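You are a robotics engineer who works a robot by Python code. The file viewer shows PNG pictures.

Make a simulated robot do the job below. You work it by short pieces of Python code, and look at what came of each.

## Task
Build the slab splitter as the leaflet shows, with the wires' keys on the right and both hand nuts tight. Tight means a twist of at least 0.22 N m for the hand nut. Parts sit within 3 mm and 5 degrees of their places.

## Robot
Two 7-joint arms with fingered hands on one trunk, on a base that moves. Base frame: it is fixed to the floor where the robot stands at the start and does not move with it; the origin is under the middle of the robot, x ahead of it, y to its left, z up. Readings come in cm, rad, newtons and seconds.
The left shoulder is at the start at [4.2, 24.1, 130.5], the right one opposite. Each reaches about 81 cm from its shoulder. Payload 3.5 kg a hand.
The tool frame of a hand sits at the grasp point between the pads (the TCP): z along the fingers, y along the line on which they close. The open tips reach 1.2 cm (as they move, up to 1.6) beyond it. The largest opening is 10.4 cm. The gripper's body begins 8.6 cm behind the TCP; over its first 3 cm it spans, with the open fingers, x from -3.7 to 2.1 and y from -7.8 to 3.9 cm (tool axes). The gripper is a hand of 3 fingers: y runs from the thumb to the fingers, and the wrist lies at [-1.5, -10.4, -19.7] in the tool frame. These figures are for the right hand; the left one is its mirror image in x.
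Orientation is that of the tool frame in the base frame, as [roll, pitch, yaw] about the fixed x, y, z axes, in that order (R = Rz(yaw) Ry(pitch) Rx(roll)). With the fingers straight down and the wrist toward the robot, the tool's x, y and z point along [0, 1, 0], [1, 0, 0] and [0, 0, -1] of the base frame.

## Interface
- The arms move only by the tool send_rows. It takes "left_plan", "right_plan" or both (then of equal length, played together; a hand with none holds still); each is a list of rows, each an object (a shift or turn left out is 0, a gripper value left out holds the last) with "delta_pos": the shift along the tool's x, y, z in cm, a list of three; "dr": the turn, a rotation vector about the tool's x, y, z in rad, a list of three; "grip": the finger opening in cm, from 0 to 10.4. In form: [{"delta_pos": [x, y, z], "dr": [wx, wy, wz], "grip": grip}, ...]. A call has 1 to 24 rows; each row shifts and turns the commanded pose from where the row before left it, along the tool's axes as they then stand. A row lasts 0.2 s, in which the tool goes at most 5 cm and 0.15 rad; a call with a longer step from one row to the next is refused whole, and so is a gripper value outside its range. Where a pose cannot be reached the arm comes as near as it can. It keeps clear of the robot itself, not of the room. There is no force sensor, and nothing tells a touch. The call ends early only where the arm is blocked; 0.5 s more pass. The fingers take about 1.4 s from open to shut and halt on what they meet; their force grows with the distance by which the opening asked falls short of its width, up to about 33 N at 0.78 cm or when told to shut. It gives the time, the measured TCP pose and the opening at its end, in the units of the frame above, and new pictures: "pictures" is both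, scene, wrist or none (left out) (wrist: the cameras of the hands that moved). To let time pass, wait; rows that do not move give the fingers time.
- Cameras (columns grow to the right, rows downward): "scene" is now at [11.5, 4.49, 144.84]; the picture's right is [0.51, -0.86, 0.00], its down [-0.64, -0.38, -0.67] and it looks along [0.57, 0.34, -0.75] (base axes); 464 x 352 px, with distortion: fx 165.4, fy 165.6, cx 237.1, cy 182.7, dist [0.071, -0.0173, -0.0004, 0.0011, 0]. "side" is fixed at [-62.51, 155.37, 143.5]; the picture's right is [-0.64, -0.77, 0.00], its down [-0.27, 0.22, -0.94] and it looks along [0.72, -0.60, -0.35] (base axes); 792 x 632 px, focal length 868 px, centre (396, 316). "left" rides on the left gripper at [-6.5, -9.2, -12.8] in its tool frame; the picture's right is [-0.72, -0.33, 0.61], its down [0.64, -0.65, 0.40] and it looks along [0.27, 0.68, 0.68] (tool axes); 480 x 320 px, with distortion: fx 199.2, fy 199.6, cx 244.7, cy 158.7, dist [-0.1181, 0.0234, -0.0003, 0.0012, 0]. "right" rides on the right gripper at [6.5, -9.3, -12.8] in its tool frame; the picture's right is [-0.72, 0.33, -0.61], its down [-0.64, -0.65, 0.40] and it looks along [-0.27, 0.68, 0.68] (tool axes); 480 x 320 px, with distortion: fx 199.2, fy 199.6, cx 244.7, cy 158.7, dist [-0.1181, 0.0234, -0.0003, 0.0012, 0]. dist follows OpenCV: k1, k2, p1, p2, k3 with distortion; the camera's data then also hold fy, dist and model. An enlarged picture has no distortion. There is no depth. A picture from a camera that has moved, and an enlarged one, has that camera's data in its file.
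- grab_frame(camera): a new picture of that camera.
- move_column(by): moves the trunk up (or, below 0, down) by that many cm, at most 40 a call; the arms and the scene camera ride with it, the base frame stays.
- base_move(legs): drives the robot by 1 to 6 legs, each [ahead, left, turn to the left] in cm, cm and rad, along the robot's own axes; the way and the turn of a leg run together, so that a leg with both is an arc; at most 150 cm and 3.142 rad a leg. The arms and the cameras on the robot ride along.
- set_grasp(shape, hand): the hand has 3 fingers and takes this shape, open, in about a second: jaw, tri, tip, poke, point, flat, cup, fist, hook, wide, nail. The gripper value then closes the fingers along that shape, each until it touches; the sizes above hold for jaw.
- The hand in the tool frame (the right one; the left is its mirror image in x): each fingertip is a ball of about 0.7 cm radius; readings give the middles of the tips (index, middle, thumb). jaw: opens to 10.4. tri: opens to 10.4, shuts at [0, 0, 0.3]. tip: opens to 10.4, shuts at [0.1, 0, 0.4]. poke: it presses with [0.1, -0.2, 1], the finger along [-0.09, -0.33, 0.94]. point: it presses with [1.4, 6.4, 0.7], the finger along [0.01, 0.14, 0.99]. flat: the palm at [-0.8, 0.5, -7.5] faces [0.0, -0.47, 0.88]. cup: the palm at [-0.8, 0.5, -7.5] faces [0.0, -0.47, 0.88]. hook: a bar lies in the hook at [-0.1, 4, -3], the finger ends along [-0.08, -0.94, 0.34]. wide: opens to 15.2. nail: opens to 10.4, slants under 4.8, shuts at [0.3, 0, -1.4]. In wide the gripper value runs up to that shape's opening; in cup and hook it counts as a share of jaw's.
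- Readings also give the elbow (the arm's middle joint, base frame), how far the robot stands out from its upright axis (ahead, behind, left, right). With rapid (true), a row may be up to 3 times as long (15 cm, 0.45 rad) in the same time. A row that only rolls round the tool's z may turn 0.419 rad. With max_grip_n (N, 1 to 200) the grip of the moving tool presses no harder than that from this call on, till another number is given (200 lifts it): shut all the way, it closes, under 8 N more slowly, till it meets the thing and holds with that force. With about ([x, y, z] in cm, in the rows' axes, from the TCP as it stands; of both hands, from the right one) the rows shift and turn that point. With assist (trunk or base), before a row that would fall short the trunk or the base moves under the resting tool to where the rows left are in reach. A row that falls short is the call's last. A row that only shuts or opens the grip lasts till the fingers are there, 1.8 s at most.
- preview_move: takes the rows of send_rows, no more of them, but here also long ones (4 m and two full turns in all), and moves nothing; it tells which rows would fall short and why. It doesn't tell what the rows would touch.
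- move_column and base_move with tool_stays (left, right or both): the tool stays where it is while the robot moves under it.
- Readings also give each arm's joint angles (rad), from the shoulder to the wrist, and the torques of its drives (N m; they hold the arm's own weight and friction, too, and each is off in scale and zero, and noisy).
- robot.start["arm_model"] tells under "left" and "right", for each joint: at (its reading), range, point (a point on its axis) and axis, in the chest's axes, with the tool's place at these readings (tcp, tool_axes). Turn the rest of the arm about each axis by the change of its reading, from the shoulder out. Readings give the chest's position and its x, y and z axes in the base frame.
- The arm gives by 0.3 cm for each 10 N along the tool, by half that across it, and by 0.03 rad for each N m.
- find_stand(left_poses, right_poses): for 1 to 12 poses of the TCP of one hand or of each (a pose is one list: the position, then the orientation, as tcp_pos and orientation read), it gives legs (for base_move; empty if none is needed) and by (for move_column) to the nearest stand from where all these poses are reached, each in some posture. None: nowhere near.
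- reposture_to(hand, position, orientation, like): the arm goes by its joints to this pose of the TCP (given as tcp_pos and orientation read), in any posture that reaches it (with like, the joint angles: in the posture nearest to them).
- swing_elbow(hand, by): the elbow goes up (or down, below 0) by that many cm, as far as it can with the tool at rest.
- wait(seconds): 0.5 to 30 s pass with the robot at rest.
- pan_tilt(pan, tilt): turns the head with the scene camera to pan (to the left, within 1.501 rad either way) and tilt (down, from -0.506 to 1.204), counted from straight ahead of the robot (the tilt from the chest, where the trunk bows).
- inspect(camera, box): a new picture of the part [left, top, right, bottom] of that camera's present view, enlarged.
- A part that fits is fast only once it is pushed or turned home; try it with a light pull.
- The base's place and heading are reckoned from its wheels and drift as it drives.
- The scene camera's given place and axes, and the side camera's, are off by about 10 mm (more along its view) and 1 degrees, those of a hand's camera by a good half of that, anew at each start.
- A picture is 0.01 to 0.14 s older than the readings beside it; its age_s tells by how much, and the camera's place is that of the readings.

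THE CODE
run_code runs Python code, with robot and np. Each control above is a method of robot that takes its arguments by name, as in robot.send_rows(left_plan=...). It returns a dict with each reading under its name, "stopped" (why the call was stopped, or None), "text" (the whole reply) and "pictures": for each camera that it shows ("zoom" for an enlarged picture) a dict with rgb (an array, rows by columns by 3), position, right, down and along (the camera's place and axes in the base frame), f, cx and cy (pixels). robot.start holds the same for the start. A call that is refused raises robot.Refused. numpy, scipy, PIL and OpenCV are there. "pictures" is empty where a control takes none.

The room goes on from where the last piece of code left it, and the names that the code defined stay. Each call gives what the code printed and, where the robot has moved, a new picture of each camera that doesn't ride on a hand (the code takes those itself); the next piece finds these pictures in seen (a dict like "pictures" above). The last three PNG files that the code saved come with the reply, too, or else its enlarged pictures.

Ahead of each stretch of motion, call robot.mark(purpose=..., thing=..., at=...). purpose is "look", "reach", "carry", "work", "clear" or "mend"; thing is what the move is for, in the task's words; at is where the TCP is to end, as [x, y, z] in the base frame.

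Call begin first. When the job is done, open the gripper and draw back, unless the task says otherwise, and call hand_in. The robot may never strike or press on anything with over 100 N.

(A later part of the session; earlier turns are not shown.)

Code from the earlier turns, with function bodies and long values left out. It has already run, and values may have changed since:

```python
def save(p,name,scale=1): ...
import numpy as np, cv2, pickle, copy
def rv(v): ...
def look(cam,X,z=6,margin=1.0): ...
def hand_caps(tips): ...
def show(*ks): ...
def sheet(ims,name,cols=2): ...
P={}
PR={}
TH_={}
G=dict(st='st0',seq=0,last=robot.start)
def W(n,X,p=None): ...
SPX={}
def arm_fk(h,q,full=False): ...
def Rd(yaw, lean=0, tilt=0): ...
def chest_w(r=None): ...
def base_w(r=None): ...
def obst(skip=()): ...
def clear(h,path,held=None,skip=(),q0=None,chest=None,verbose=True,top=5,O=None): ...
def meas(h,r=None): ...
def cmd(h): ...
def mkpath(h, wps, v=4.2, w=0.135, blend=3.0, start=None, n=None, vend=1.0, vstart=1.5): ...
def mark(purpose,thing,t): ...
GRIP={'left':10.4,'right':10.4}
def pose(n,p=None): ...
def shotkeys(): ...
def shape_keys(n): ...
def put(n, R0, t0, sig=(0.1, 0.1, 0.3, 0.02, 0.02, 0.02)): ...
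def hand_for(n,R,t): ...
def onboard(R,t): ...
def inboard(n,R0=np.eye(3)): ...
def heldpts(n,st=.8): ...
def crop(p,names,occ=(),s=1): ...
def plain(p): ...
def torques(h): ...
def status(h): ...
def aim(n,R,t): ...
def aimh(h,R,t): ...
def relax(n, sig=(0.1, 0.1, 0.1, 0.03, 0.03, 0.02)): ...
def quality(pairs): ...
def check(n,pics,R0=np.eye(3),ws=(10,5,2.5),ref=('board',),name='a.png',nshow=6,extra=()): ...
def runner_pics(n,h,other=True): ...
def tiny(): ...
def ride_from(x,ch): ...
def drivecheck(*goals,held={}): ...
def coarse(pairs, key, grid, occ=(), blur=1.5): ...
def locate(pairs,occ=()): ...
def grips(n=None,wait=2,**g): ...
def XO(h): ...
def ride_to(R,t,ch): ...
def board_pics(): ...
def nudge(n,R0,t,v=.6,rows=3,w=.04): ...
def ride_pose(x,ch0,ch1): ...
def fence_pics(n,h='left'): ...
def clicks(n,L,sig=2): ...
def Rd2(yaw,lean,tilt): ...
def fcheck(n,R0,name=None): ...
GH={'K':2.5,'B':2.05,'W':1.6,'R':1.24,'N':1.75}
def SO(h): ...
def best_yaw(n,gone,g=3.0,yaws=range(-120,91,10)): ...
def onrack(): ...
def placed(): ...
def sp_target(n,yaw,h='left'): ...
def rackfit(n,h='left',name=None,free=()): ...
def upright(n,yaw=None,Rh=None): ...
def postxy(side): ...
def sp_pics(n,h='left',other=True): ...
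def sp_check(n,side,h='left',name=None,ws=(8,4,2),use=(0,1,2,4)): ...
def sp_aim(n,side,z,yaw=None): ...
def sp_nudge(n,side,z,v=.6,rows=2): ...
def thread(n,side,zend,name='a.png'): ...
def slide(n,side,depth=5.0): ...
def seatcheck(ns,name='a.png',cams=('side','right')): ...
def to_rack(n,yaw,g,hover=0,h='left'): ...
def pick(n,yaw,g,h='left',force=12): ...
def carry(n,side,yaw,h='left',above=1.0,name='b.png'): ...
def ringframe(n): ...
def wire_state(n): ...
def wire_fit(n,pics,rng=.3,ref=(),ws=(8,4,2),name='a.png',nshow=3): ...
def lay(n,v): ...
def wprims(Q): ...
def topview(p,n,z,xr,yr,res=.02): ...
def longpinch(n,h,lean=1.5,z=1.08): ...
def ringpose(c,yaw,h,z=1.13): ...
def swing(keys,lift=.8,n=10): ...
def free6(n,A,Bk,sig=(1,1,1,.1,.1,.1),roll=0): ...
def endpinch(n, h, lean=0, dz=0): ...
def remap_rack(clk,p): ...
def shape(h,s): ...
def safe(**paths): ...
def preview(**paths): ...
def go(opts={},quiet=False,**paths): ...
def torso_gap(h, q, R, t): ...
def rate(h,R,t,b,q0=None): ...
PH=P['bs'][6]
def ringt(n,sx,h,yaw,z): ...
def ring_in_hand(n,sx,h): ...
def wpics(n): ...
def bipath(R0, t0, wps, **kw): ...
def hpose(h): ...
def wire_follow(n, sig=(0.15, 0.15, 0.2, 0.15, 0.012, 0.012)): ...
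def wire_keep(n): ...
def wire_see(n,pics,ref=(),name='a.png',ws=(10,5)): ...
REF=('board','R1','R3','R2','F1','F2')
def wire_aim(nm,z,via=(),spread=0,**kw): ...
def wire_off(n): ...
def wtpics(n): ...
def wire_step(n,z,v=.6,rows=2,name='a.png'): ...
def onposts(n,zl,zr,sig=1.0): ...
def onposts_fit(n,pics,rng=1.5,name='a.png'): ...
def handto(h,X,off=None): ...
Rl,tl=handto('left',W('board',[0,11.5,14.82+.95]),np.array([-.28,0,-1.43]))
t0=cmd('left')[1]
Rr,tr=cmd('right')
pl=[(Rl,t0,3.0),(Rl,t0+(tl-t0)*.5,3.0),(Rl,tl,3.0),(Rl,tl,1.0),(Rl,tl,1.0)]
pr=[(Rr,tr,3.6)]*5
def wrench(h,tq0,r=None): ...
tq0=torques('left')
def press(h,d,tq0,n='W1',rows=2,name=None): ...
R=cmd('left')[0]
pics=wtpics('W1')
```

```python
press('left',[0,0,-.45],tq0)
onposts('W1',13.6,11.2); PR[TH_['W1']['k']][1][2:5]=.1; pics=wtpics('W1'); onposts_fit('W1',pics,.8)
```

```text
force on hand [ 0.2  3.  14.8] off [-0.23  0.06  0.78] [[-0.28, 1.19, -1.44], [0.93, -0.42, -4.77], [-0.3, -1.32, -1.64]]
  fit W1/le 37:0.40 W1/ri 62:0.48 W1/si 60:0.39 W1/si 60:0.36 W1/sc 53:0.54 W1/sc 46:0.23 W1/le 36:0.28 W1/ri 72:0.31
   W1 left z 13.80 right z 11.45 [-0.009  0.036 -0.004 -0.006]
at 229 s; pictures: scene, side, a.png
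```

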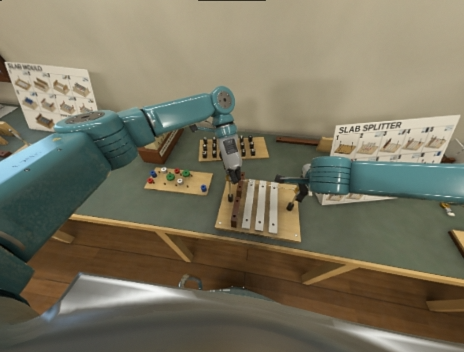

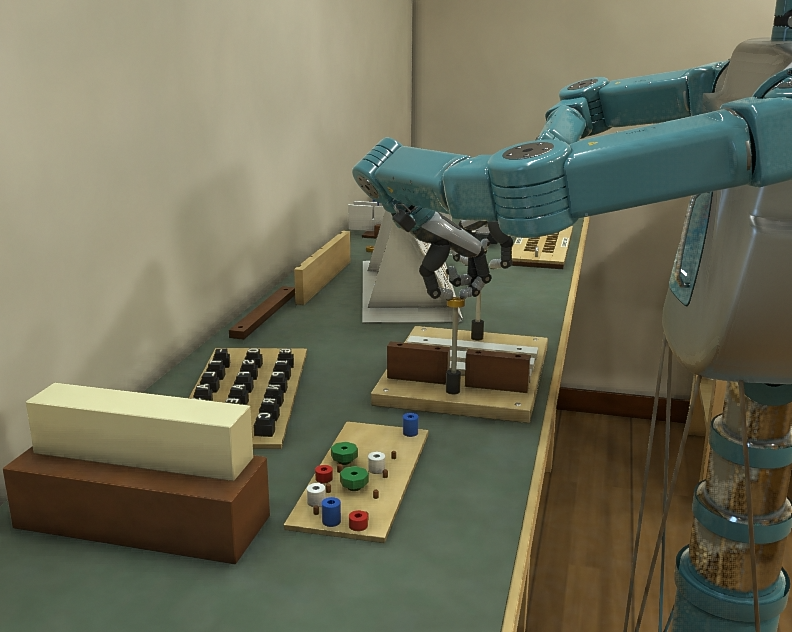

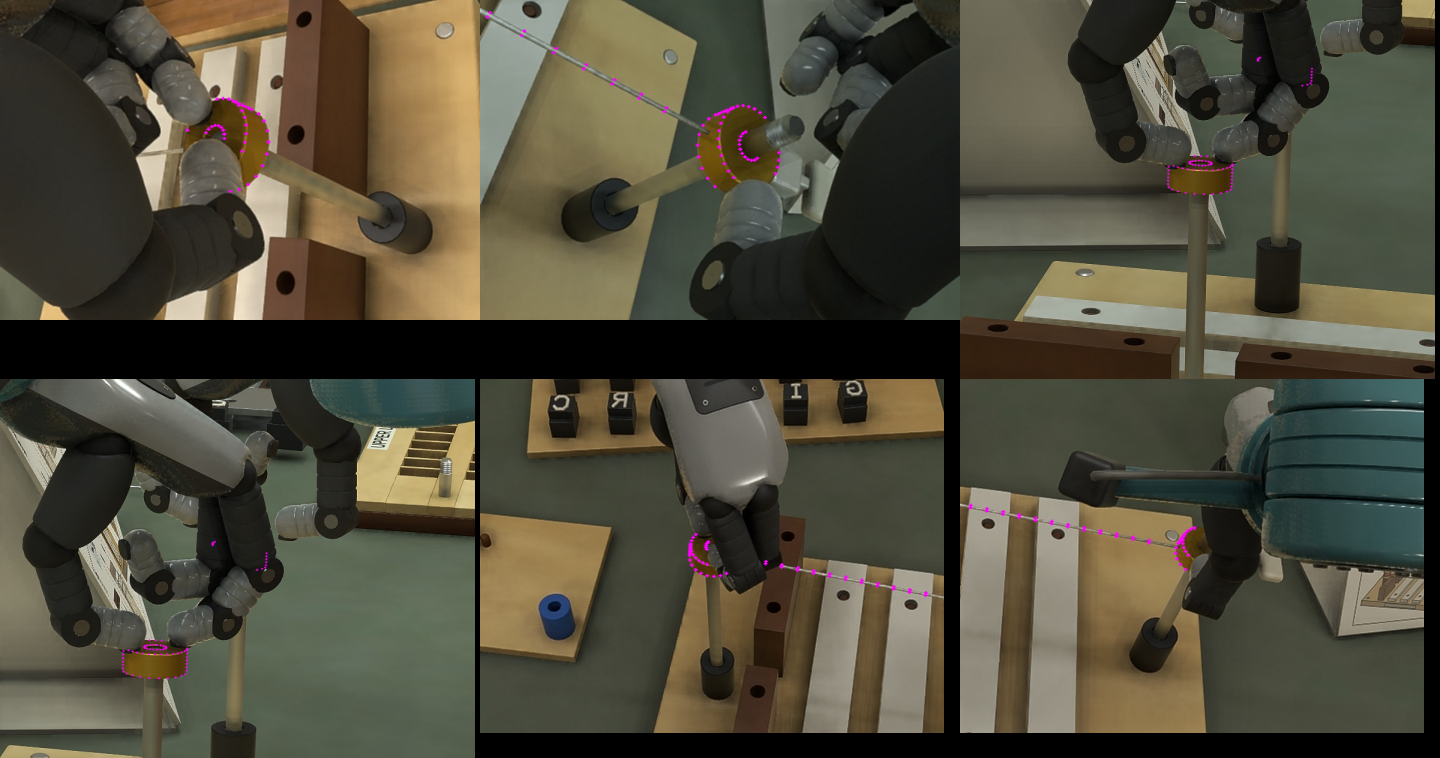

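```python
Rr,tr=handto('right',W('board',[0,-11.5,11.45+.42]),np.array([.3,-.1,-1.45]))
pl=mkpath('left',[(None,cmd('left')[1]+[0,0,1.0])],n=4,v=.8); pr=mkpath('right',[(Rr,tr)],v=.8,n=4)
mark('mend','wire',tr); go(left=pl,right=pr)
tqr=torques('right'); grips(14,wait=1,right=0); print('force on hand',wrench('right',tqr).round(1))
press('right',[0,0,.35],tqr)
onposts('W1',13.8,11.6); PR[TH_['W1']['k']][1][2:5]=.1; pics=wtpics('W1'); onposts_fit('W1',pics,.8); ring_in_hand('W1',1,'right')
```

```text
left t=229.8 at [ 60.96  42.01 102.46] off [-0.12  0.03  0.04] [ 0.002 -0.002  0.   ] open 1.03 q [ 1.39  0.31 -1.43  1.11  1.96 -1.67 -1.77]
  right t=229.8 at [61.02 19.16 98.54] off [0.01 0.06 0.08] [-0.001  0.004 -0.003] open 3.67 q [ 1.4   0.65 -1.75  2.08  0.61 -1.52  1.82]
  grip right 1.62 [[0.34, 1.38, -1.33], [-0.86, -0.35, -5.59], [0.35, -1.85, -1.49]] None
force on hand [-5.2 -0.3  4. ]
force on hand [-5.6 -0.4 -2.5] off [-0.09  0.03 -0.11] [[0.34, 1.38, -1.33], [-0.93, -0.31, -5.97], [0.26, -1.87, -1.45]]
  fit W1/le 40:0.35 W1/ri 54:0.38 W1/si 71:0.38 W1/si 71:0.41 W1/sc 52:0.60 W1/sc 43:0.32 W1/le 39:0.29 W1/ri 62:0.37
   W1 left z 13.79 right z 11.57 [-0.005  0.014 -0.008 -0.009]
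   right ring [ 0.34 -0.07 -1.51] tips mid [ 0.3  -0.25 -1.39] open 1.54 TCPw [60.9  19.15 98.74] cmd [61.01 19.1  98.81]
at 233 s; pictures: scene, side, a.png
```

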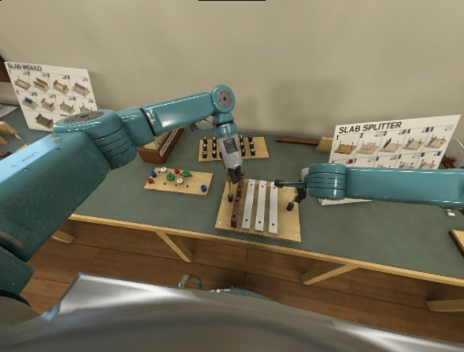

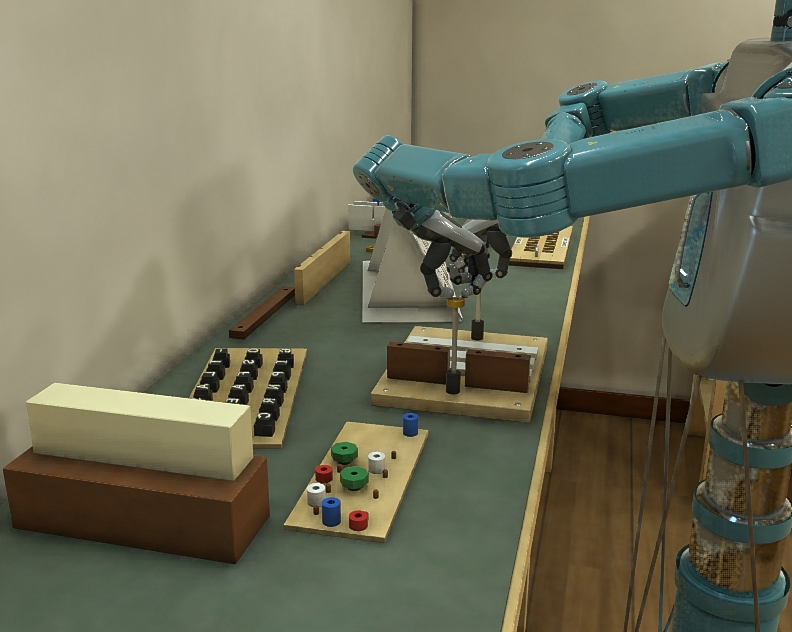

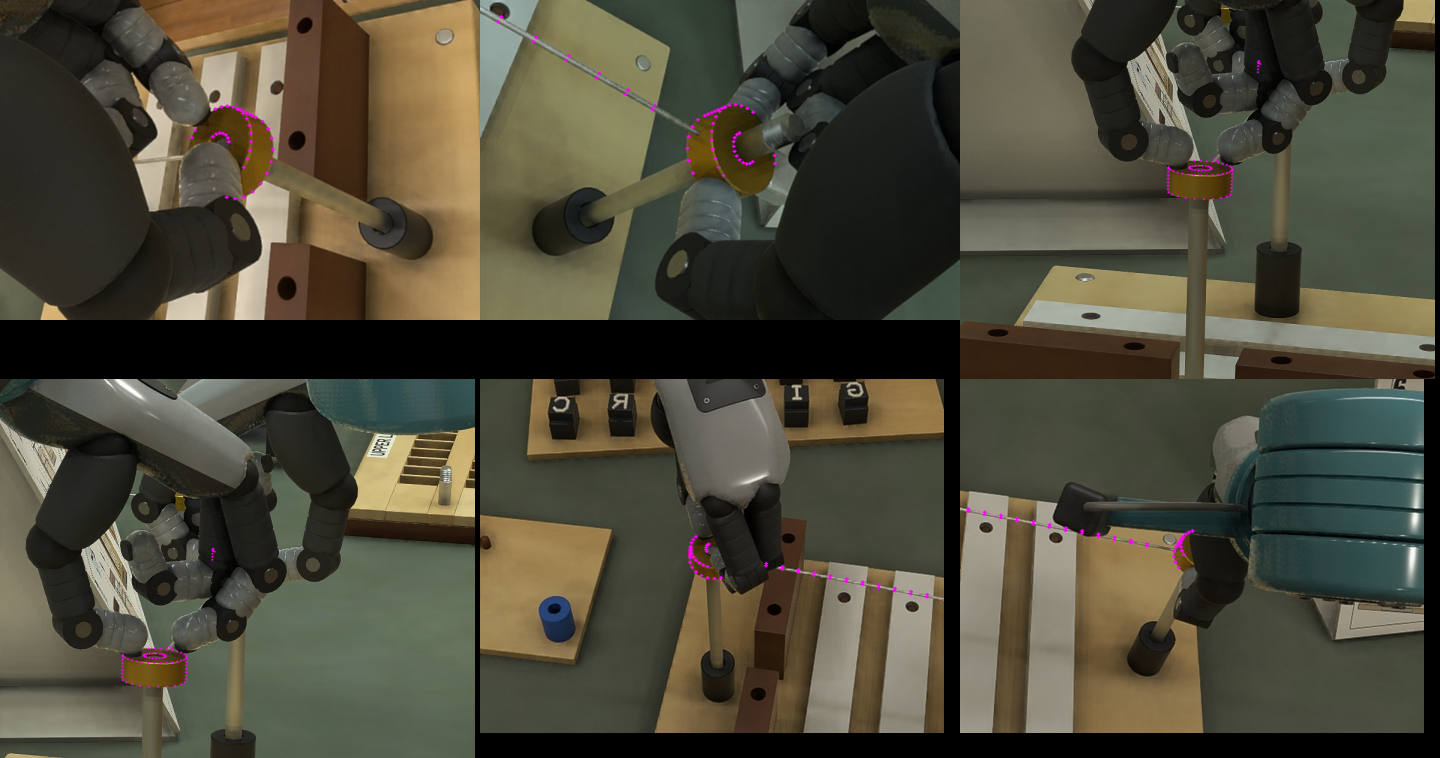

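```python
press('right',[-.18,0,.5],tqr)
onposts('W1',13.8,12.1); PR[TH_['W1']['k']][1][2:5]=.1; pics=wtpics('W1'); onposts_fit('W1',pics,.8); ring_in_hand('W1',1,'right')
```

```text
force on hand [  0.4   0.8 -11.2] off [-0.02 -0.04 -0.24] [[0.31, 1.5, -1.18], [-0.93, -0.31, -5.97], [0.26, -1.87, -1.45]]
  fit W1/le 39:0.30 W1/ri 53:0.48 W1/si 71:0.44 W1/si 70:0.40 W1/sc 52:0.52 W1/sc 45:0.37 W1/le 38:0.40 W1/ri 62:0.35
   W1 left z 13.78 right z 11.56 [-0.015  0.02  -0.009 -0.016]
   right ring [ 0.38 -0.05 -1.17] tips mid [ 0.29 -0.19 -1.32] open 1.51 TCPw [60.88 19.11 99.07] cmd [60.83 19.1  99.31]
at 233 s; pictures: scene, side, a.png
```

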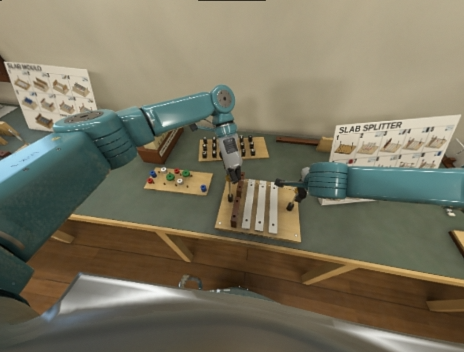

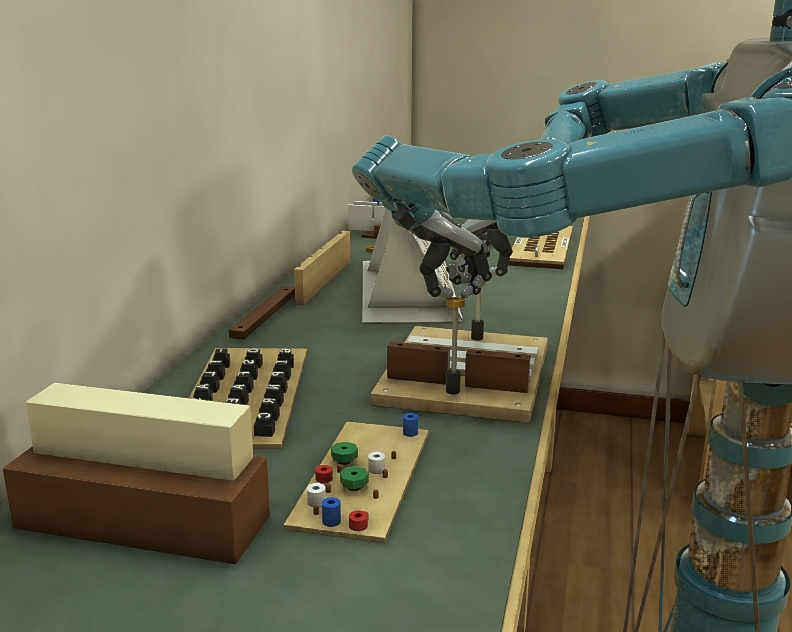

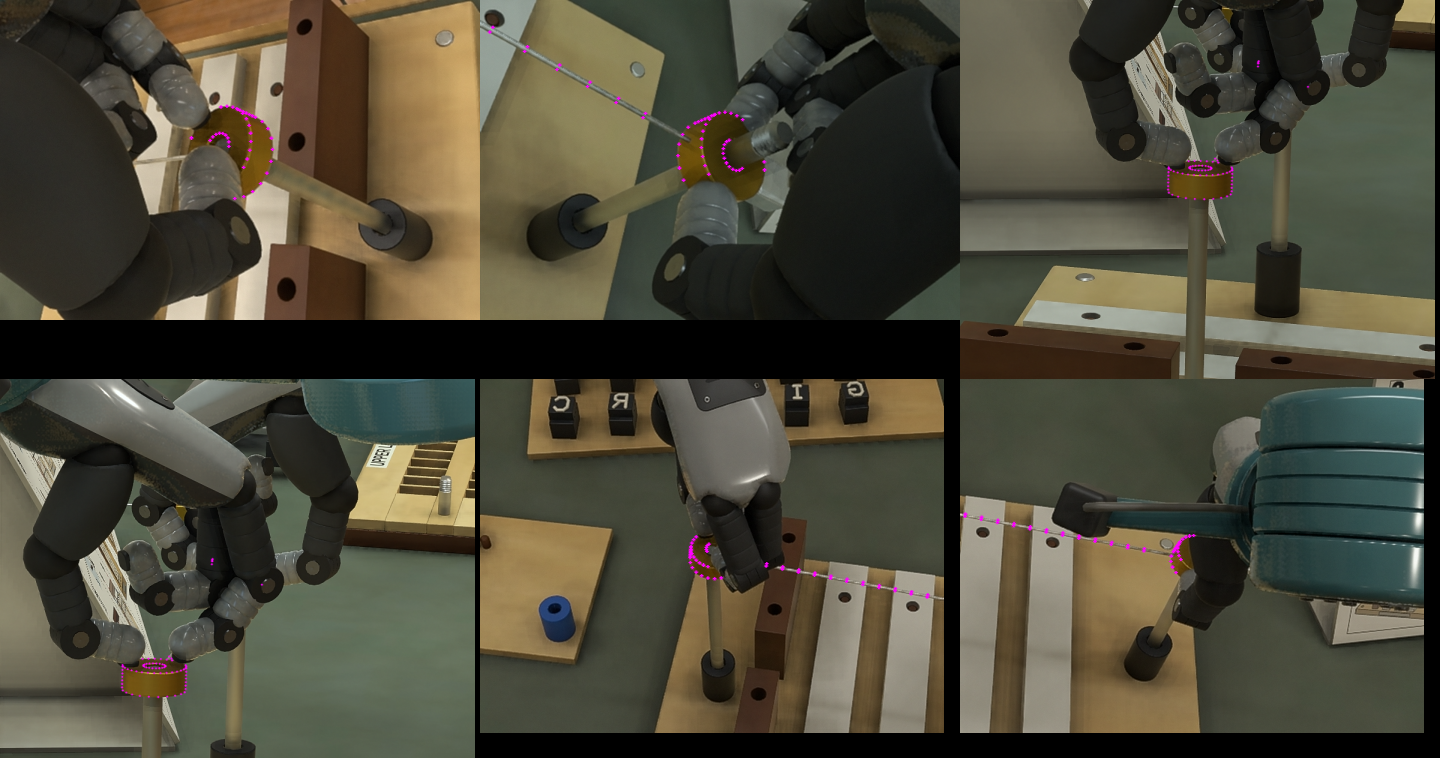

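```python
def rock(h,c,ax,angs,d=(0,0,0)):
    R,t=cmd(h); c=np.array(c)+(t-hpose(h)[1]); N=len(angs); return [(rv(np.array(ax)*a)@R,c+rv(np.array(ax)*a)@(t-c)+np.array(d)*(i+1)/N,GRIP[h]) for i,a in enumerate(angs)]
c=W('W1',[11.5,0,.5]); ax=pose('W1')[0][:,0]
go(right=rock('right',c,ax,[.035,.07,.035,0,-.035,-.07,-.035,0]),quiet=True)
print('force on hand',wrench('right',tqr).round(1),'off',(meas('right')[1]-cmd('right')[1]).round(2),G['last']['right_fingertips'],G['last']['right_opening'])
onposts('W1',13.8,11.8); PR[TH_['W1']['k']][1][2:5]=.1; pics=wtpics('W1'); onposts_fit('W1',pics,.8); ring_in_hand('W1',1,'right')
```

```text
force on hand [ 0.5 -1.8 -0.6] off [ 0.14 -0.04 -0.03] [[0.4, 1.49, -1.3], [-0.93, -0.31, -5.97], [0.37, -1.81, -1.51]] 1.57
  fit W1/le 26:0.79 W1/ri 41:0.77 W1/si 36:0.78 W1/si 38:0.70 W1/sc 21:0.99 W1/sc 28:0.60 W1/le 32:0.77 W1/ri 47:0.68
   W1 left z 13.72 right z 11.77 [ 0.007  0.055 -0.007 -0.006]
   right ring [ 0.39  0.02 -1.07] tips mid [ 0.38 -0.16 -1.4 ] open 1.57 TCPw [60.84 19.12 99.38] cmd [60.83 19.1  99.31]
at 235 s; pictures: scene, side, a.png
```

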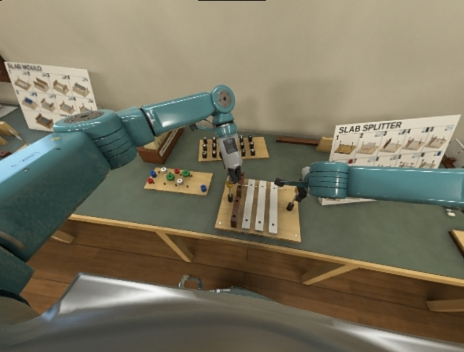

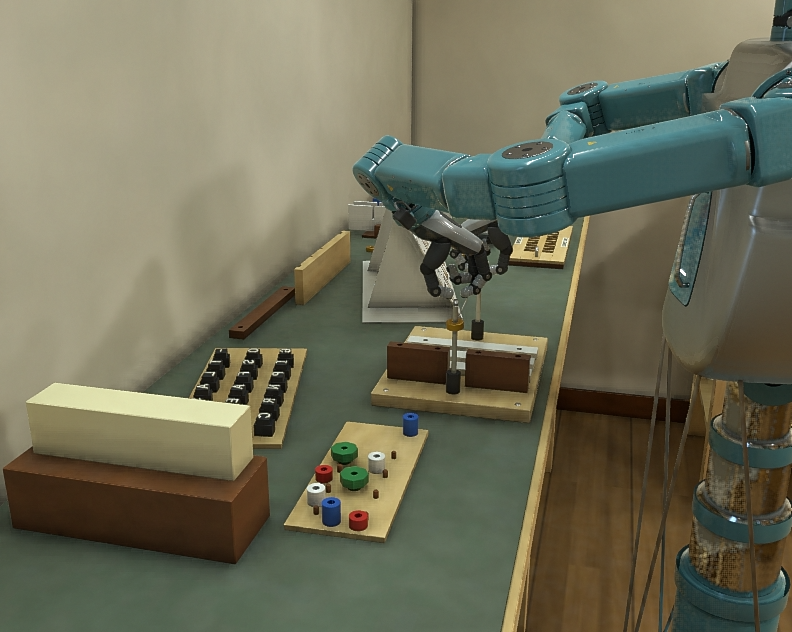

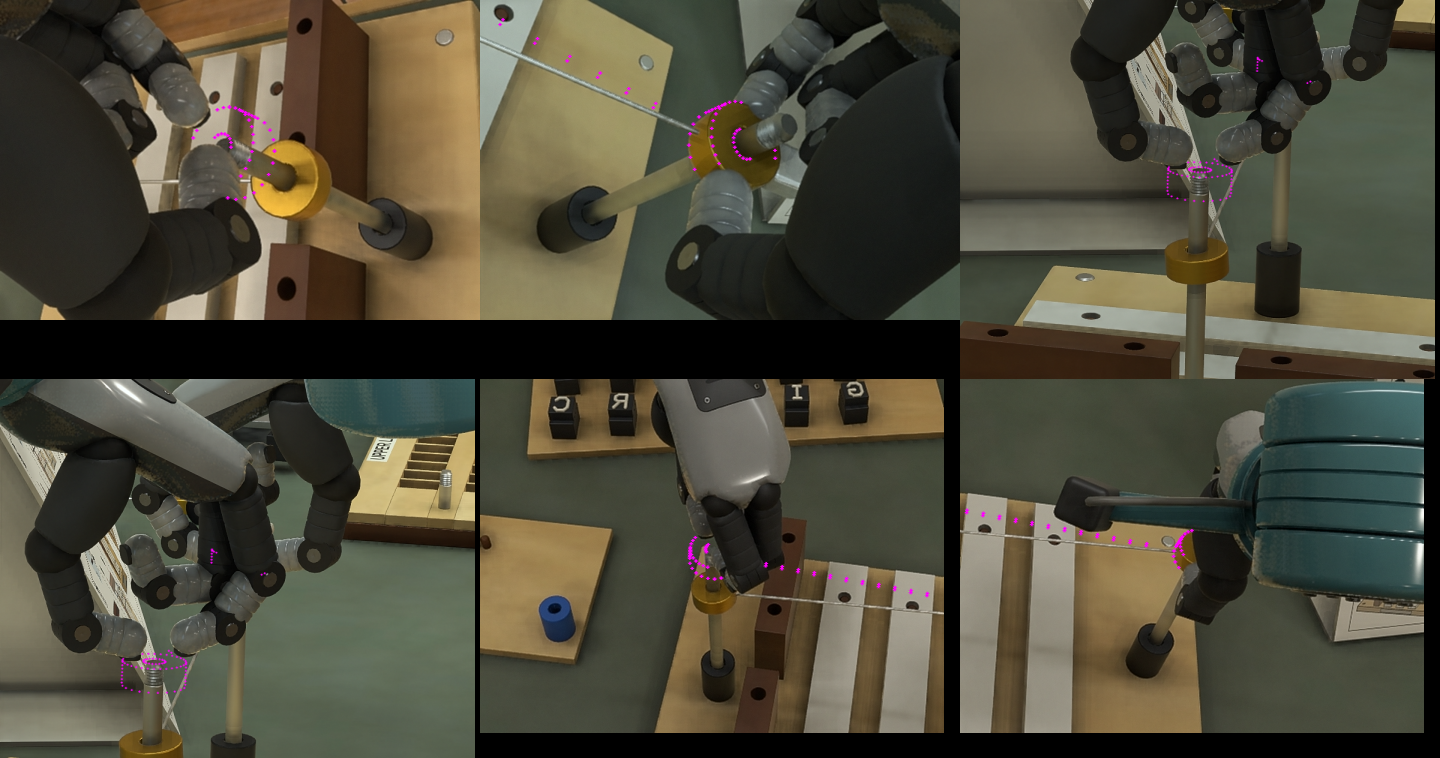

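```python
onposts('W1',10.1,11.8); onposts_fit('W1',pics,.8,name=None)
mark('clear','wire',cmd('right')[1]); grips(None,wait=0,right=3.6)
pics=[look('side',W('board',[0,0,6]),3),look('scene',W('board',[0,0,6]),3.5),look('left',W('board',[0,8,6]),1.5),look('right',W('board',[0,-8,6]),1.5)]
sheet([plain(p) for p in pics],'a.png',2)
```

```text
fit W1/le 62:0.67 W1/ri 51:0.34 W1/si 82:0.41 W1/si 67:0.36 W1/sc 85:0.34 W1/sc 43:0.27 W1/le 64:0.41 W1/ri 64:0.26
   W1 left z 10.31 right z 11.90 [-0.009 -0.005 -0.041 -0.042]
  grip right 3.71 [[0.21, 2.52, -1.5], [-0.92, -0.41, -4.82], [0.16, -2.67, -1.56]] None
at 237 s; pictures: scene, side, a.png
```

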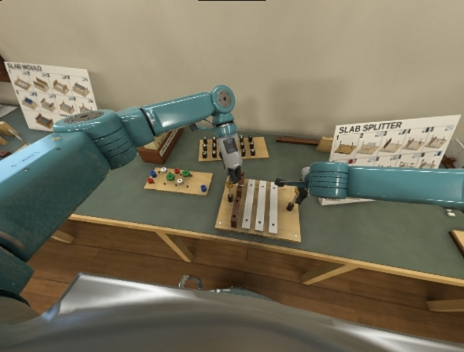

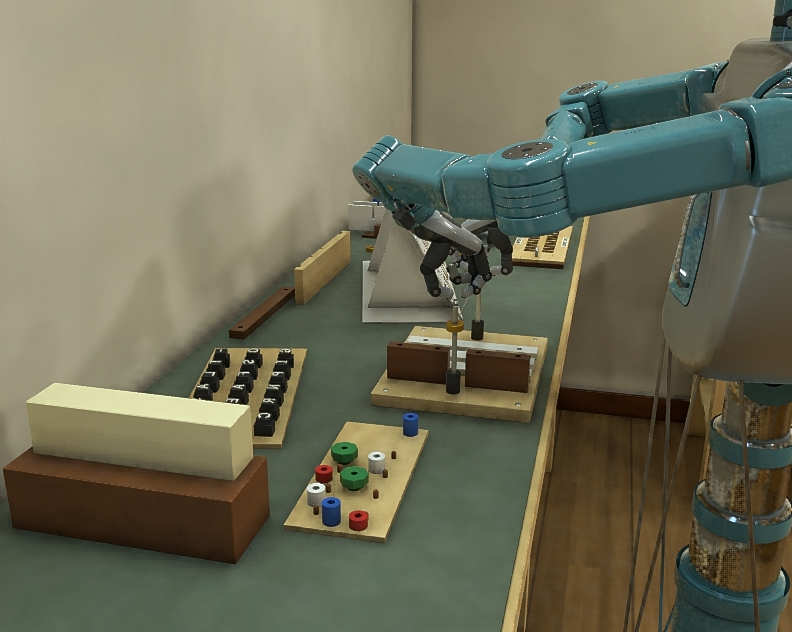

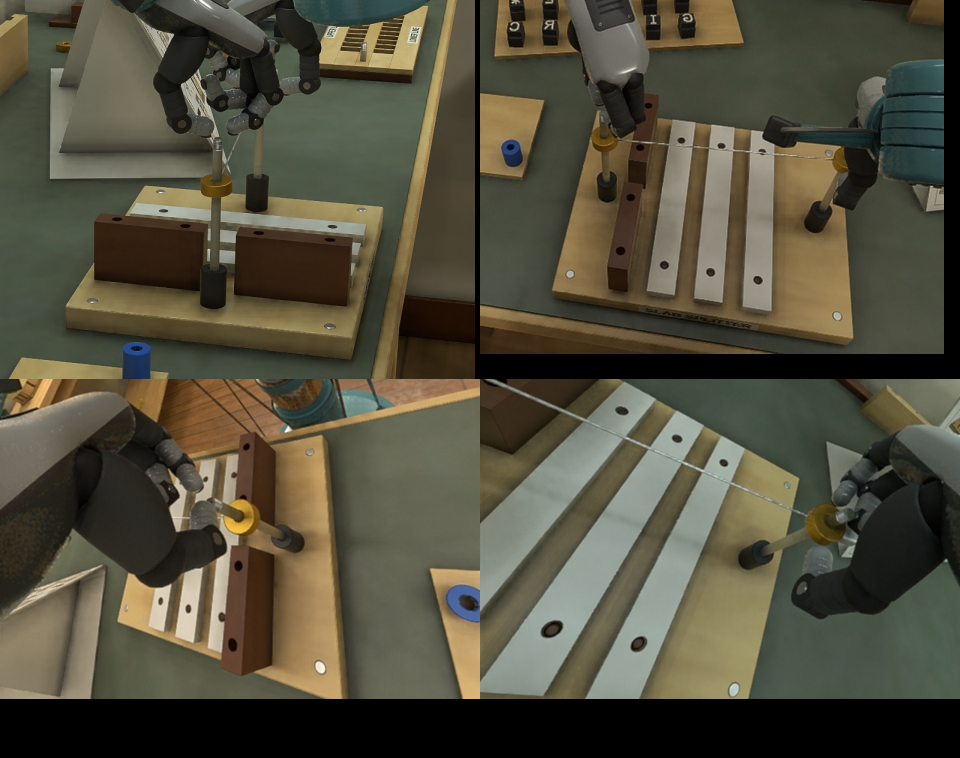

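```python
def wirez(n,y): v=P[TH_[n]['k']]; return v[0]+(v[1]-v[0])*(11.5-y)/23+.5
pics=wtpics('W1'); onposts('W1',10.3,11.9); onposts_fit('W1',pics,.8,name=None)
TP={'right':np.array([.12,-3.25,-.75]),'left':np.array([-.12,-3.25,-.75])}
yb=-6.8; zw=wirez('W1',yb); print(zw)
Rr,tr=handto('right',W('board',[0,yb,zw+.07]),TP['right']); t0=cmd('right')[1]; up=t0[2]+2.2
pr=mkpath('right',[(None,np.r_[t0[:2],up+.6],3.6),(Rr,np.r_[tr[:2],max(up,tr[2]+1.5)+.4]),(Rr,tr+[0,0,-.45],None,.7)],v=2,blend=1.0,vend=.6)
print(t0,tr); pb=mkpath('right',[(Rr,tr+[0,0,-(zw-3.7)])],start=(Rr,tr,3.6)); clear('right',pb,skip=['W1'])
if safe(right=pr):
    mark('work','wire',tr); go(right=pr); print('force on hand',wrench('right',tqr).round(1))
    pics=[look('side',W('board',[0,0,6]),3),look('scene',W('board',[0,0,6]),3.5),look('left',W('board',[0,8,6]),1.5),look('right',W('board',[0,-3,8]),1.5)]
    sheet([plain(p) for p in pics],'a.png',2)
```

```text
fit W1/le 65:0.69 W1/ri 74:0.53 W1/si 82:0.37 W1/si 56:0.27 W1/sc 85:0.40 W1/sc 45:0.30 W1/le 64:0.43 W1/ri 90:0.29
   W1 left z 10.09 right z 11.81 [ 0.007 -0.017 -0.039 -0.029]
11.95943694322673
[60.83  19.101 99.309] [64.027 23.192 99.406]
right rows 4 ik err 0.00 limit (0.5, 6) q [ 1.16  0.46 -1.66  1.75  0.44 -1.44  1.74] elbow [ 46.  -2. 118.] | [('board', 0.6, 'palm', 3), ('R1', 0.8, 'thumb', 3), ('board', 1.8, 'index', 3), ('K1', 2.6, 'thumb', 3), ('table', 4.0, 'middle', 3)]
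  right t=238.9 at [64.01 23.11 98.89] off [-0.02 -0.08 -0.06] [ 0.003 -0.    -0.005] open 3.65 q [ 1.41  0.5  -1.73  1.9   0.66 -1.51  1.8 ]
force on hand [-3.  -1.3  0.6]
at 239 s; pictures: scene, side, a.png
```

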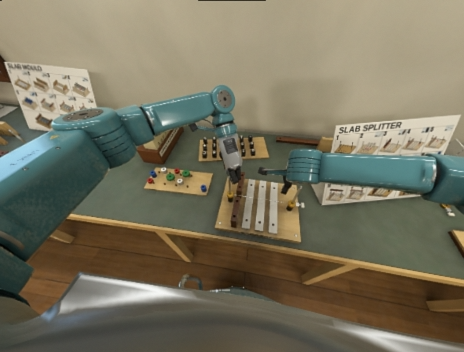

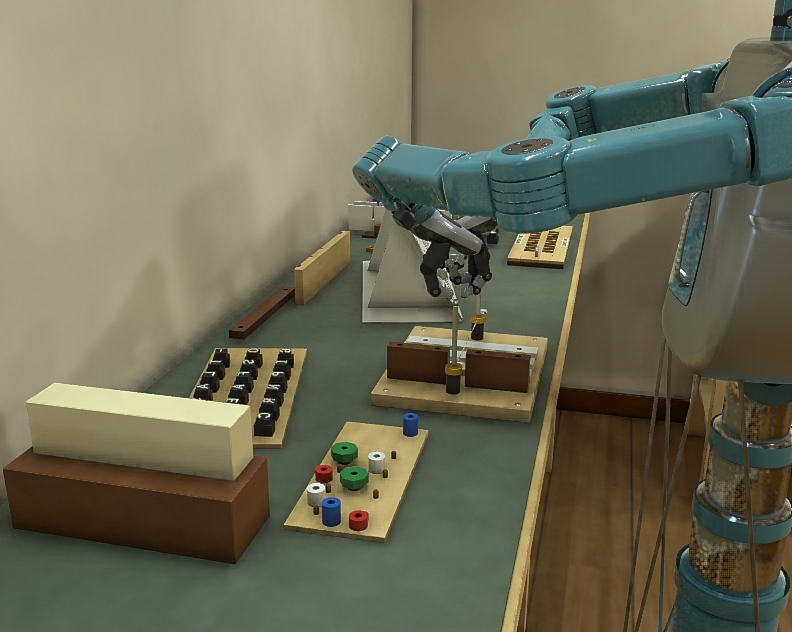

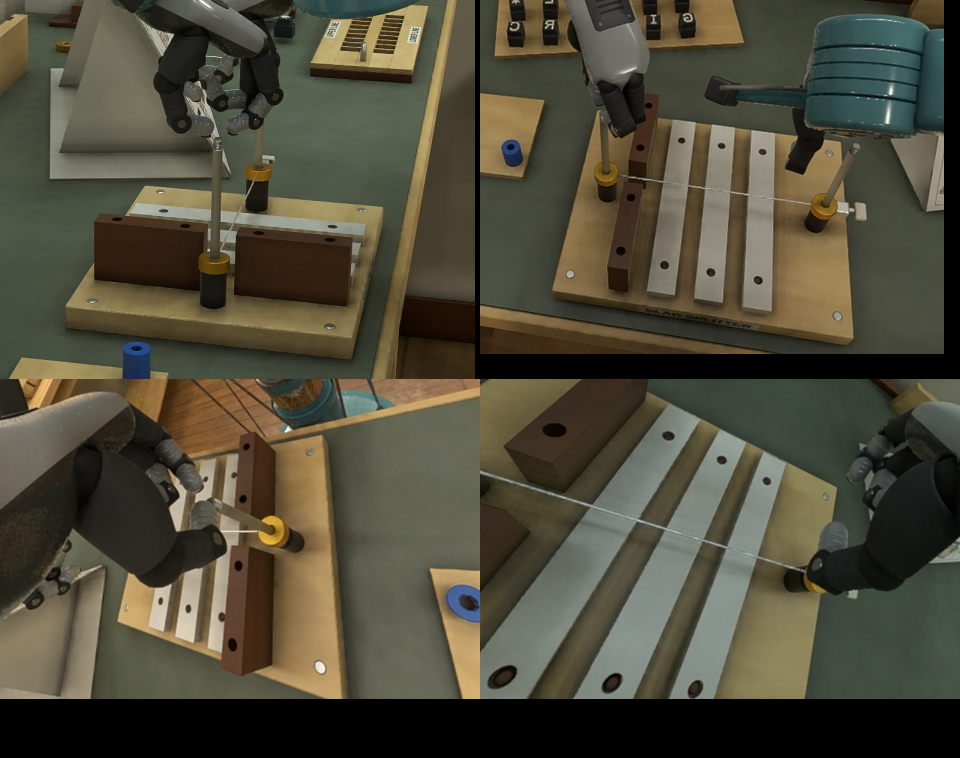

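```python
onposts('W1',3.2,3.2); pics=wtpics('W1')[:6]+[look('left',W('board',[0,8,4]),1.6),look('right',W('board',[0,-3,4]),1.6)]; onposts_fit('W1',pics,.3)
for n in onrack(): print(n,pose(n)[1].round(2))
print(GH, SPX)
```

```text
fit W1/le 46:0.80 W1/ri 33:0.91 W1/si 118:0.45 W1/si 161:0.59 W1/sc 76:0.76 W1/sc 85:1.02 W1/le 74:1.22 W1/ri 82:1.03
   W1 left z 3.25 right z 3.27 [ 0.005 -0.025  0.017 -0.   ]
B1 [64.69 54.69 86.8 ]
B2 [68.52 78.45 86.8 ]
Wh1 [66.59 65.62 86.8 ]
Wh2 [71.57 74.96 86.8 ]
Rd1 [72.43 69.48 86.8 ]
Rd2 [65.25 78.55 86.8 ]
N1 [71.24 64.65 86.8 ]
N2 [68.12 70.56 86.8 ]
{'K': 2.5, 'B': 2.05, 'W': 1.6, 'R': 1.24, 'N': 1.75} {'K1': array([70.796, 58.991, 88.876]), 'K2': array([65.96 , 62.121, 88.916]), 'B1': array([64.904, 56.685, 88.366]), 'B2': array([69.473, 80.734, 88.392]), 'Wh1': array([67.106, 67.788, 87.726]), 'Wh2': array([72.513, 77.079, 87.754]), 'Rd1': array([73.181, 71.455, 87.06 ]), 'Rd2': array([66.169, 80.851, 87.072]), 'N1': array([71.818, 66.61 , 87.717]), 'N2': array([68.851, 72.685, 87.689])}
at 239 s; pictures: a.png
```

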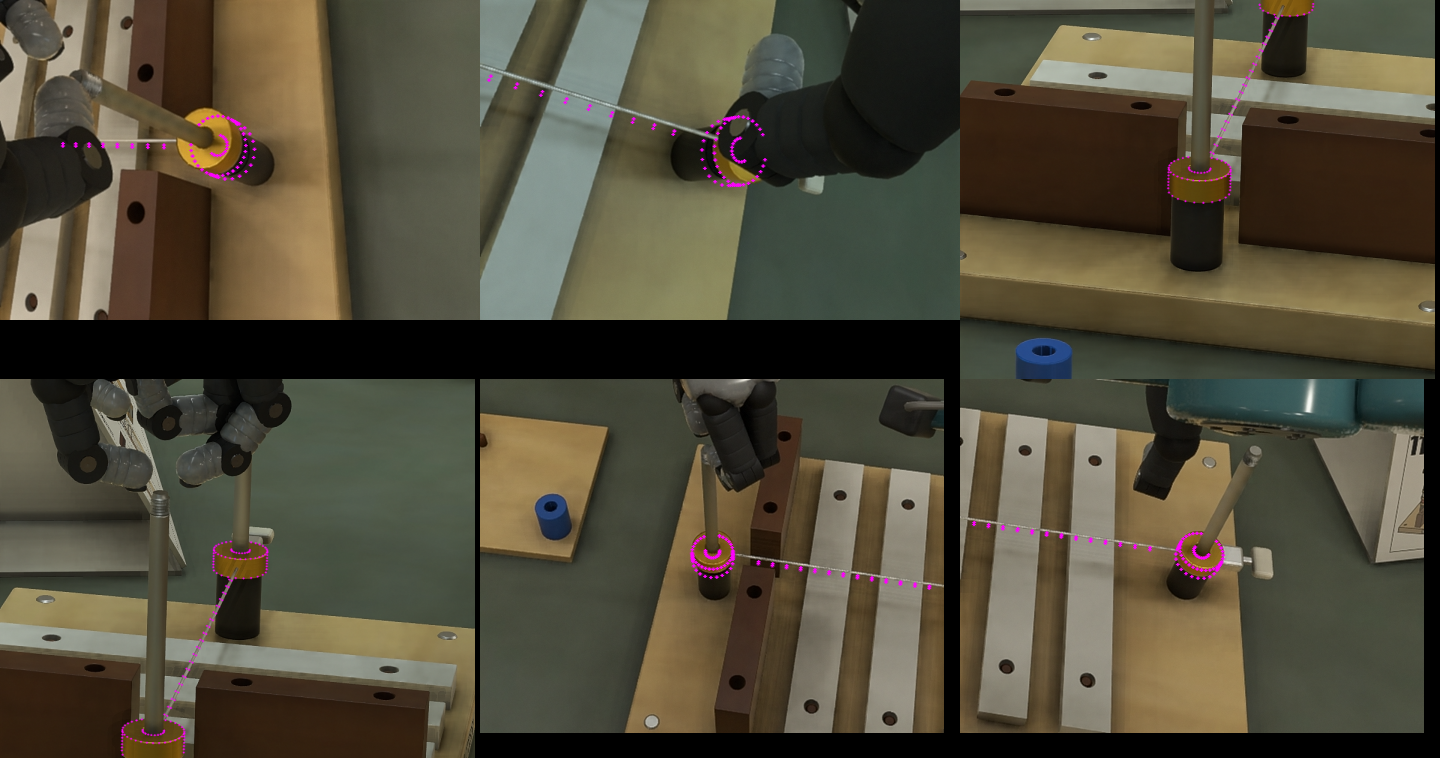

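```python
show(*shotkeys()); show('board')
occ=['board']+placed()
pr=[(m,p) for m in REF for p in pics if p['cam']!='side']; quality(pr)
sheet([crop(p,['board','R1','R2','R3','F1','F2','K1','K2'],occ) for p in pics[:2]+pics[4:]],'a.png',3)
```

```text
st8 [ 0.753 -0.125 -0.004] +- [0.066 0.081 0.001]
nscene122 [ 0.003 -0.066 -0.039  0.    -0.002 -0.   ] +- [0.044 0.047 0.042 0.001 0.001 0.001]
nleft122 [ 0.009  0.056  0.066  0.     0.    -0.   ] +- [0.022 0.022 0.023 0.001 0.001 0.001]
nright122 [ 0.079  0.13   0.092 -0.001 -0.001 -0.   ] +- [0.031 0.033 0.015 0.001 0.001 0.001]
board [60.9   30.993  0.   ] +- [0.081 0.081 0.002]
  fit board/le 75:0.23 board/ri 10:0.63 board/sc 72:0.18 board/sc 72:0.22 board/le 129:0.20 board/ri 34:0.25 R1/le 7:0.33 R1/ri 35:0.10 R1/sc 130:0.11 R1/le 55:0.22 R1/ri 103:0.18 R3/le 70:0.19 R3/ri 5:0.15 R3/sc 120:0.12 R3/sc 150:0.14 R3/le 99:0.34 R3/ri 119:0.22 R2/le 46:0.15 R2/sc 95:0.11 R2/sc 17:0.04 R2/le 67:0.23 R2/ri 119:0.25 F1/le 76:0.31 F1/sc 131:0.43 F1/le 138:0.19 F1/ri 90:0.39 F2/le 64:0.19 F2/sc 133:0.34 F2/le 121:0.14 F2/ri 20:0.41
at 239 s; pictures: a.png
```

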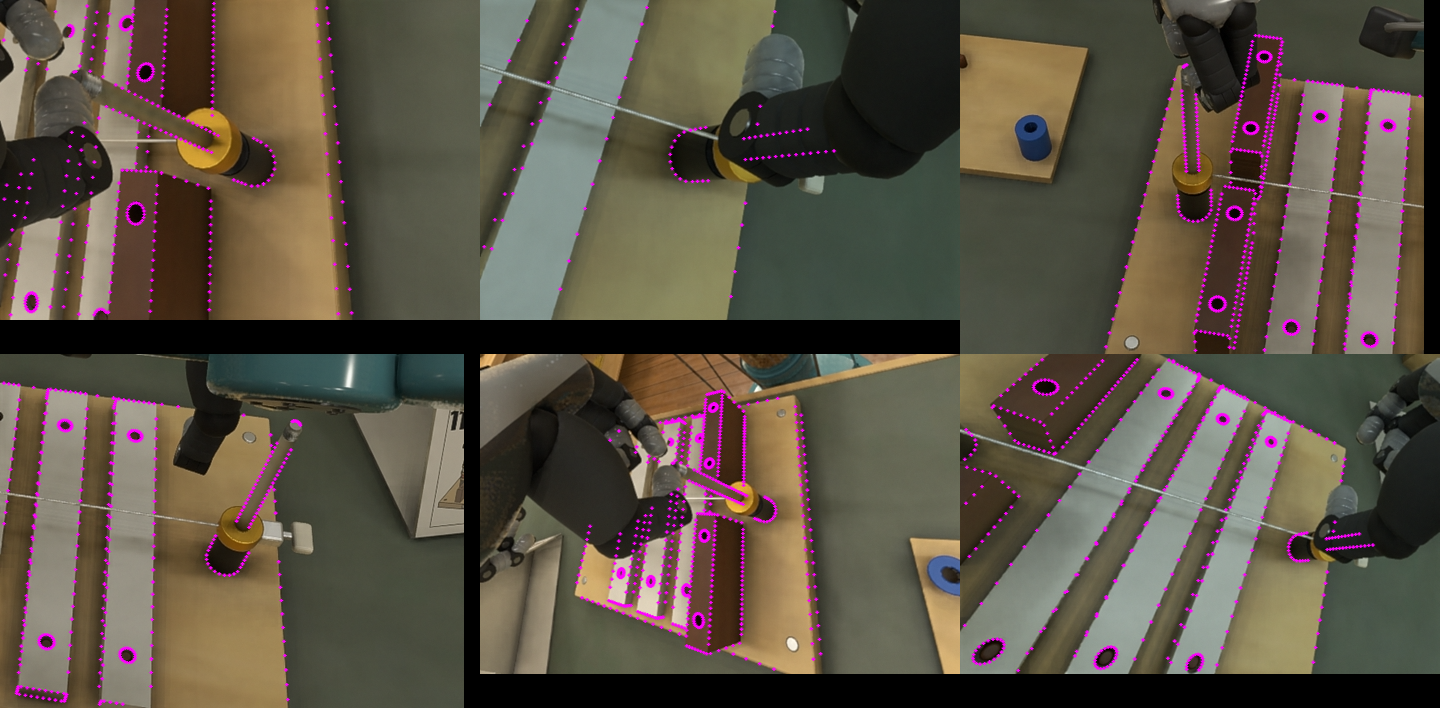

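```python
onposts('W1',3.2,3.2)
best_yaw('Rd2',[],3.0); best_yaw('Rd1',['Rd2'],3.0); best_yaw('Rd1',['Rd2'],2.6)
b=base_w(); bb=(b[0],b[1],np.degrees(b[2]))
for n,ys in(('Rd2',(-60,-40,-20,0,20,90)),('Rd1',(-20,0,20,40))):
    print(n,' | '.join('%d: e%.1f m%.2f(j%d) g%.0f'%((y,)+tuple(rate('left',Rd(y),W(n,[0,0,1.3]),bb)[1:5])) for y in ys))
for sd in(1,-1):
    print(sd,' | '.join('%d: e%.1f m%.2f(j%d) g%.0f'%((y,)+tuple(rate('left',Rd(y),W('board',[0,11.5*sd,PH]),bb)[1:5])) for y in(-60,-40,-30,-10)))
```

```text
Rd2 -120:-0.3 -110:-0.1 -100:-0.3 -90:-0.4 -80:-0.4 -70:-0.2 -60:0.1 -50:-0.2 -40:-0.7 -30:-0.8 -20:-0.8 -10:-0.8 0:-0.8 10:-0.8 20:-0.8 30:-0.8 40:-0.5 50:-0.1 60:-0.2 70:-0.2 80:-0.1 90:0.1
Rd1 -120:-0.5 -110:-0.5 -100:-0.6 -90:-0.5 -80:-0.6 -70:-0.4 -60:-0.3 -50:-0.2 -40:-0.5 -30:-0.6 -20:-0.7 -10:-0.6 0:-0.6 10:-0.3 20:0.1 30:-0.0 40:-0.4 50:-0.7 60:-0.6 70:-0.5 80:-0.4 90:-0.3
Rd1 -120:-0.6 -110:-0.5 -100:-0.5 -90:-0.5 -80:-0.5 -70:-0.4 -60:-0.1 -50:-0.1 -40:-0.4 -30:-0.6 -20:-0.6 -10:-0.7 0:-0.5 10:-0.2 20:0.2 30:0.0 40:-0.3 50:-0.5 60:-0.4 70:-0.4 80:-0.4 90:-0.2
Rd2 -60: e0.0 m0.65(j4) g26 | -40: e0.0 m0.86(j5) g28 | -20: e0.0 m1.15(j5) g29 | 0: e0.0 m1.08(j4) g29 | 20: e0.0 m0.99(j4) g29 | 90: e0.0 m0.44(j6) g25
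Rd1 -20: e0.0 m1.11(j4) g26 | 0: e0.0 m1.19(j3) g26 | 20: e0.0 m1.11(j6) g26 | 40: e0.0 m0.85(j6) g25
1 -60: e0.0 m0.60(j4) g20 | -40: e0.0 m0.49(j4) g18 | -30: e0.0 m0.45(j4) g18 | -10: e0.0 m0.42(j4) g17
-1 -60: e0.0 m0.44(j2) g17 | -40: e0.0 m0.40(j2) g16 | -30: e0.0 m0.36(j2) g16 | -10: e0.0 m0.26(j2) g14
at 239 s; pictures: none, as the robot has not moved
```

```python
def sph_tip(h,g):
    s=1 if h=='right' else -1; tp=np.array([[.12*s,g/2+.7,.4],[-1.1*s,g/2+.7,.4],[0,-g/2-.8,.3]]); C=hand_caps(tp); S=[]
    for i in(0,1,2,6,7,8):
        a,b,r=C[i]; r=r if i%3 else .75
        for u in np.linspace(0,1,5): S.append([*(a+(b-a)*u),r])
    S+=[[-.9*s,y,-3.0,.7] for y in(.5,1.5,2.5,3.3)]
    return np.array(S)
def best_yaw2(n,gone,g=3.0,yaws=range(-120,91,10),z=None):
    O=obst(list(gone)+[n,'rack']); X=W(n,[0,0,0]); S=sph_tip('left',g); out=[]
    for y in yaws:
        R=Rd(y); Y=(S[:,:3]-[-.08,-.05,0])@R.T+X+[0,0,z or GH[n[0]]]; out.append((y,min((float((T.query(Y,distance_upper_bound=10)[0]-S[:,3]).min()),k) for k,T in O.items())))
    print(n,' '.join('%d:%.1f%s'%(y,d,k[:3]) for y,(d,k) in out))
best_yaw2('Rd2',[]); best_yaw2('Rd1',['Rd2'])
p=look('side',W('N2',[0,0,0]),6); save(p['rgb'],'a.png')
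```

```text
Rd2 -120:-0.3rac -110:-0.4rac -100:-0.4rac -90:-0.2rac -80:0.1rac -70:0.4rac -60:0.7rac -50:0.7B2 -40:0.2B2 -30:-0.4B2 -20:-0.8B2 -10:-0.8B2 0:-0.8B2 10:-0.8B2 20:-0.8B2 30:-0.3B2 40:0.2rac 50:-0.1rac 60:-0.3rac 70:-0.4rac 80:-0.4rac 90:-0.2rac
Rd1 -120:-0.6rac -110:-0.6N1 -100:-0.6N1 -90:-0.5N1 -80:-0.3N1 -70:-0.0rac -60:-0.2rac -50:-0.2rac -40:-0.3N2 -30:-0.5N2 -20:-0.6N2 -10:-0.6N2 0:-0.6N2 10:-0.4N2 20:-0.1N2 30:0.3rac 40:-0.1rac 50:-0.4rac 60:-0.6rac 70:-0.4N1 80:-0.4N1 90:-0.3N1
at 239 s; pictures: a.png
```

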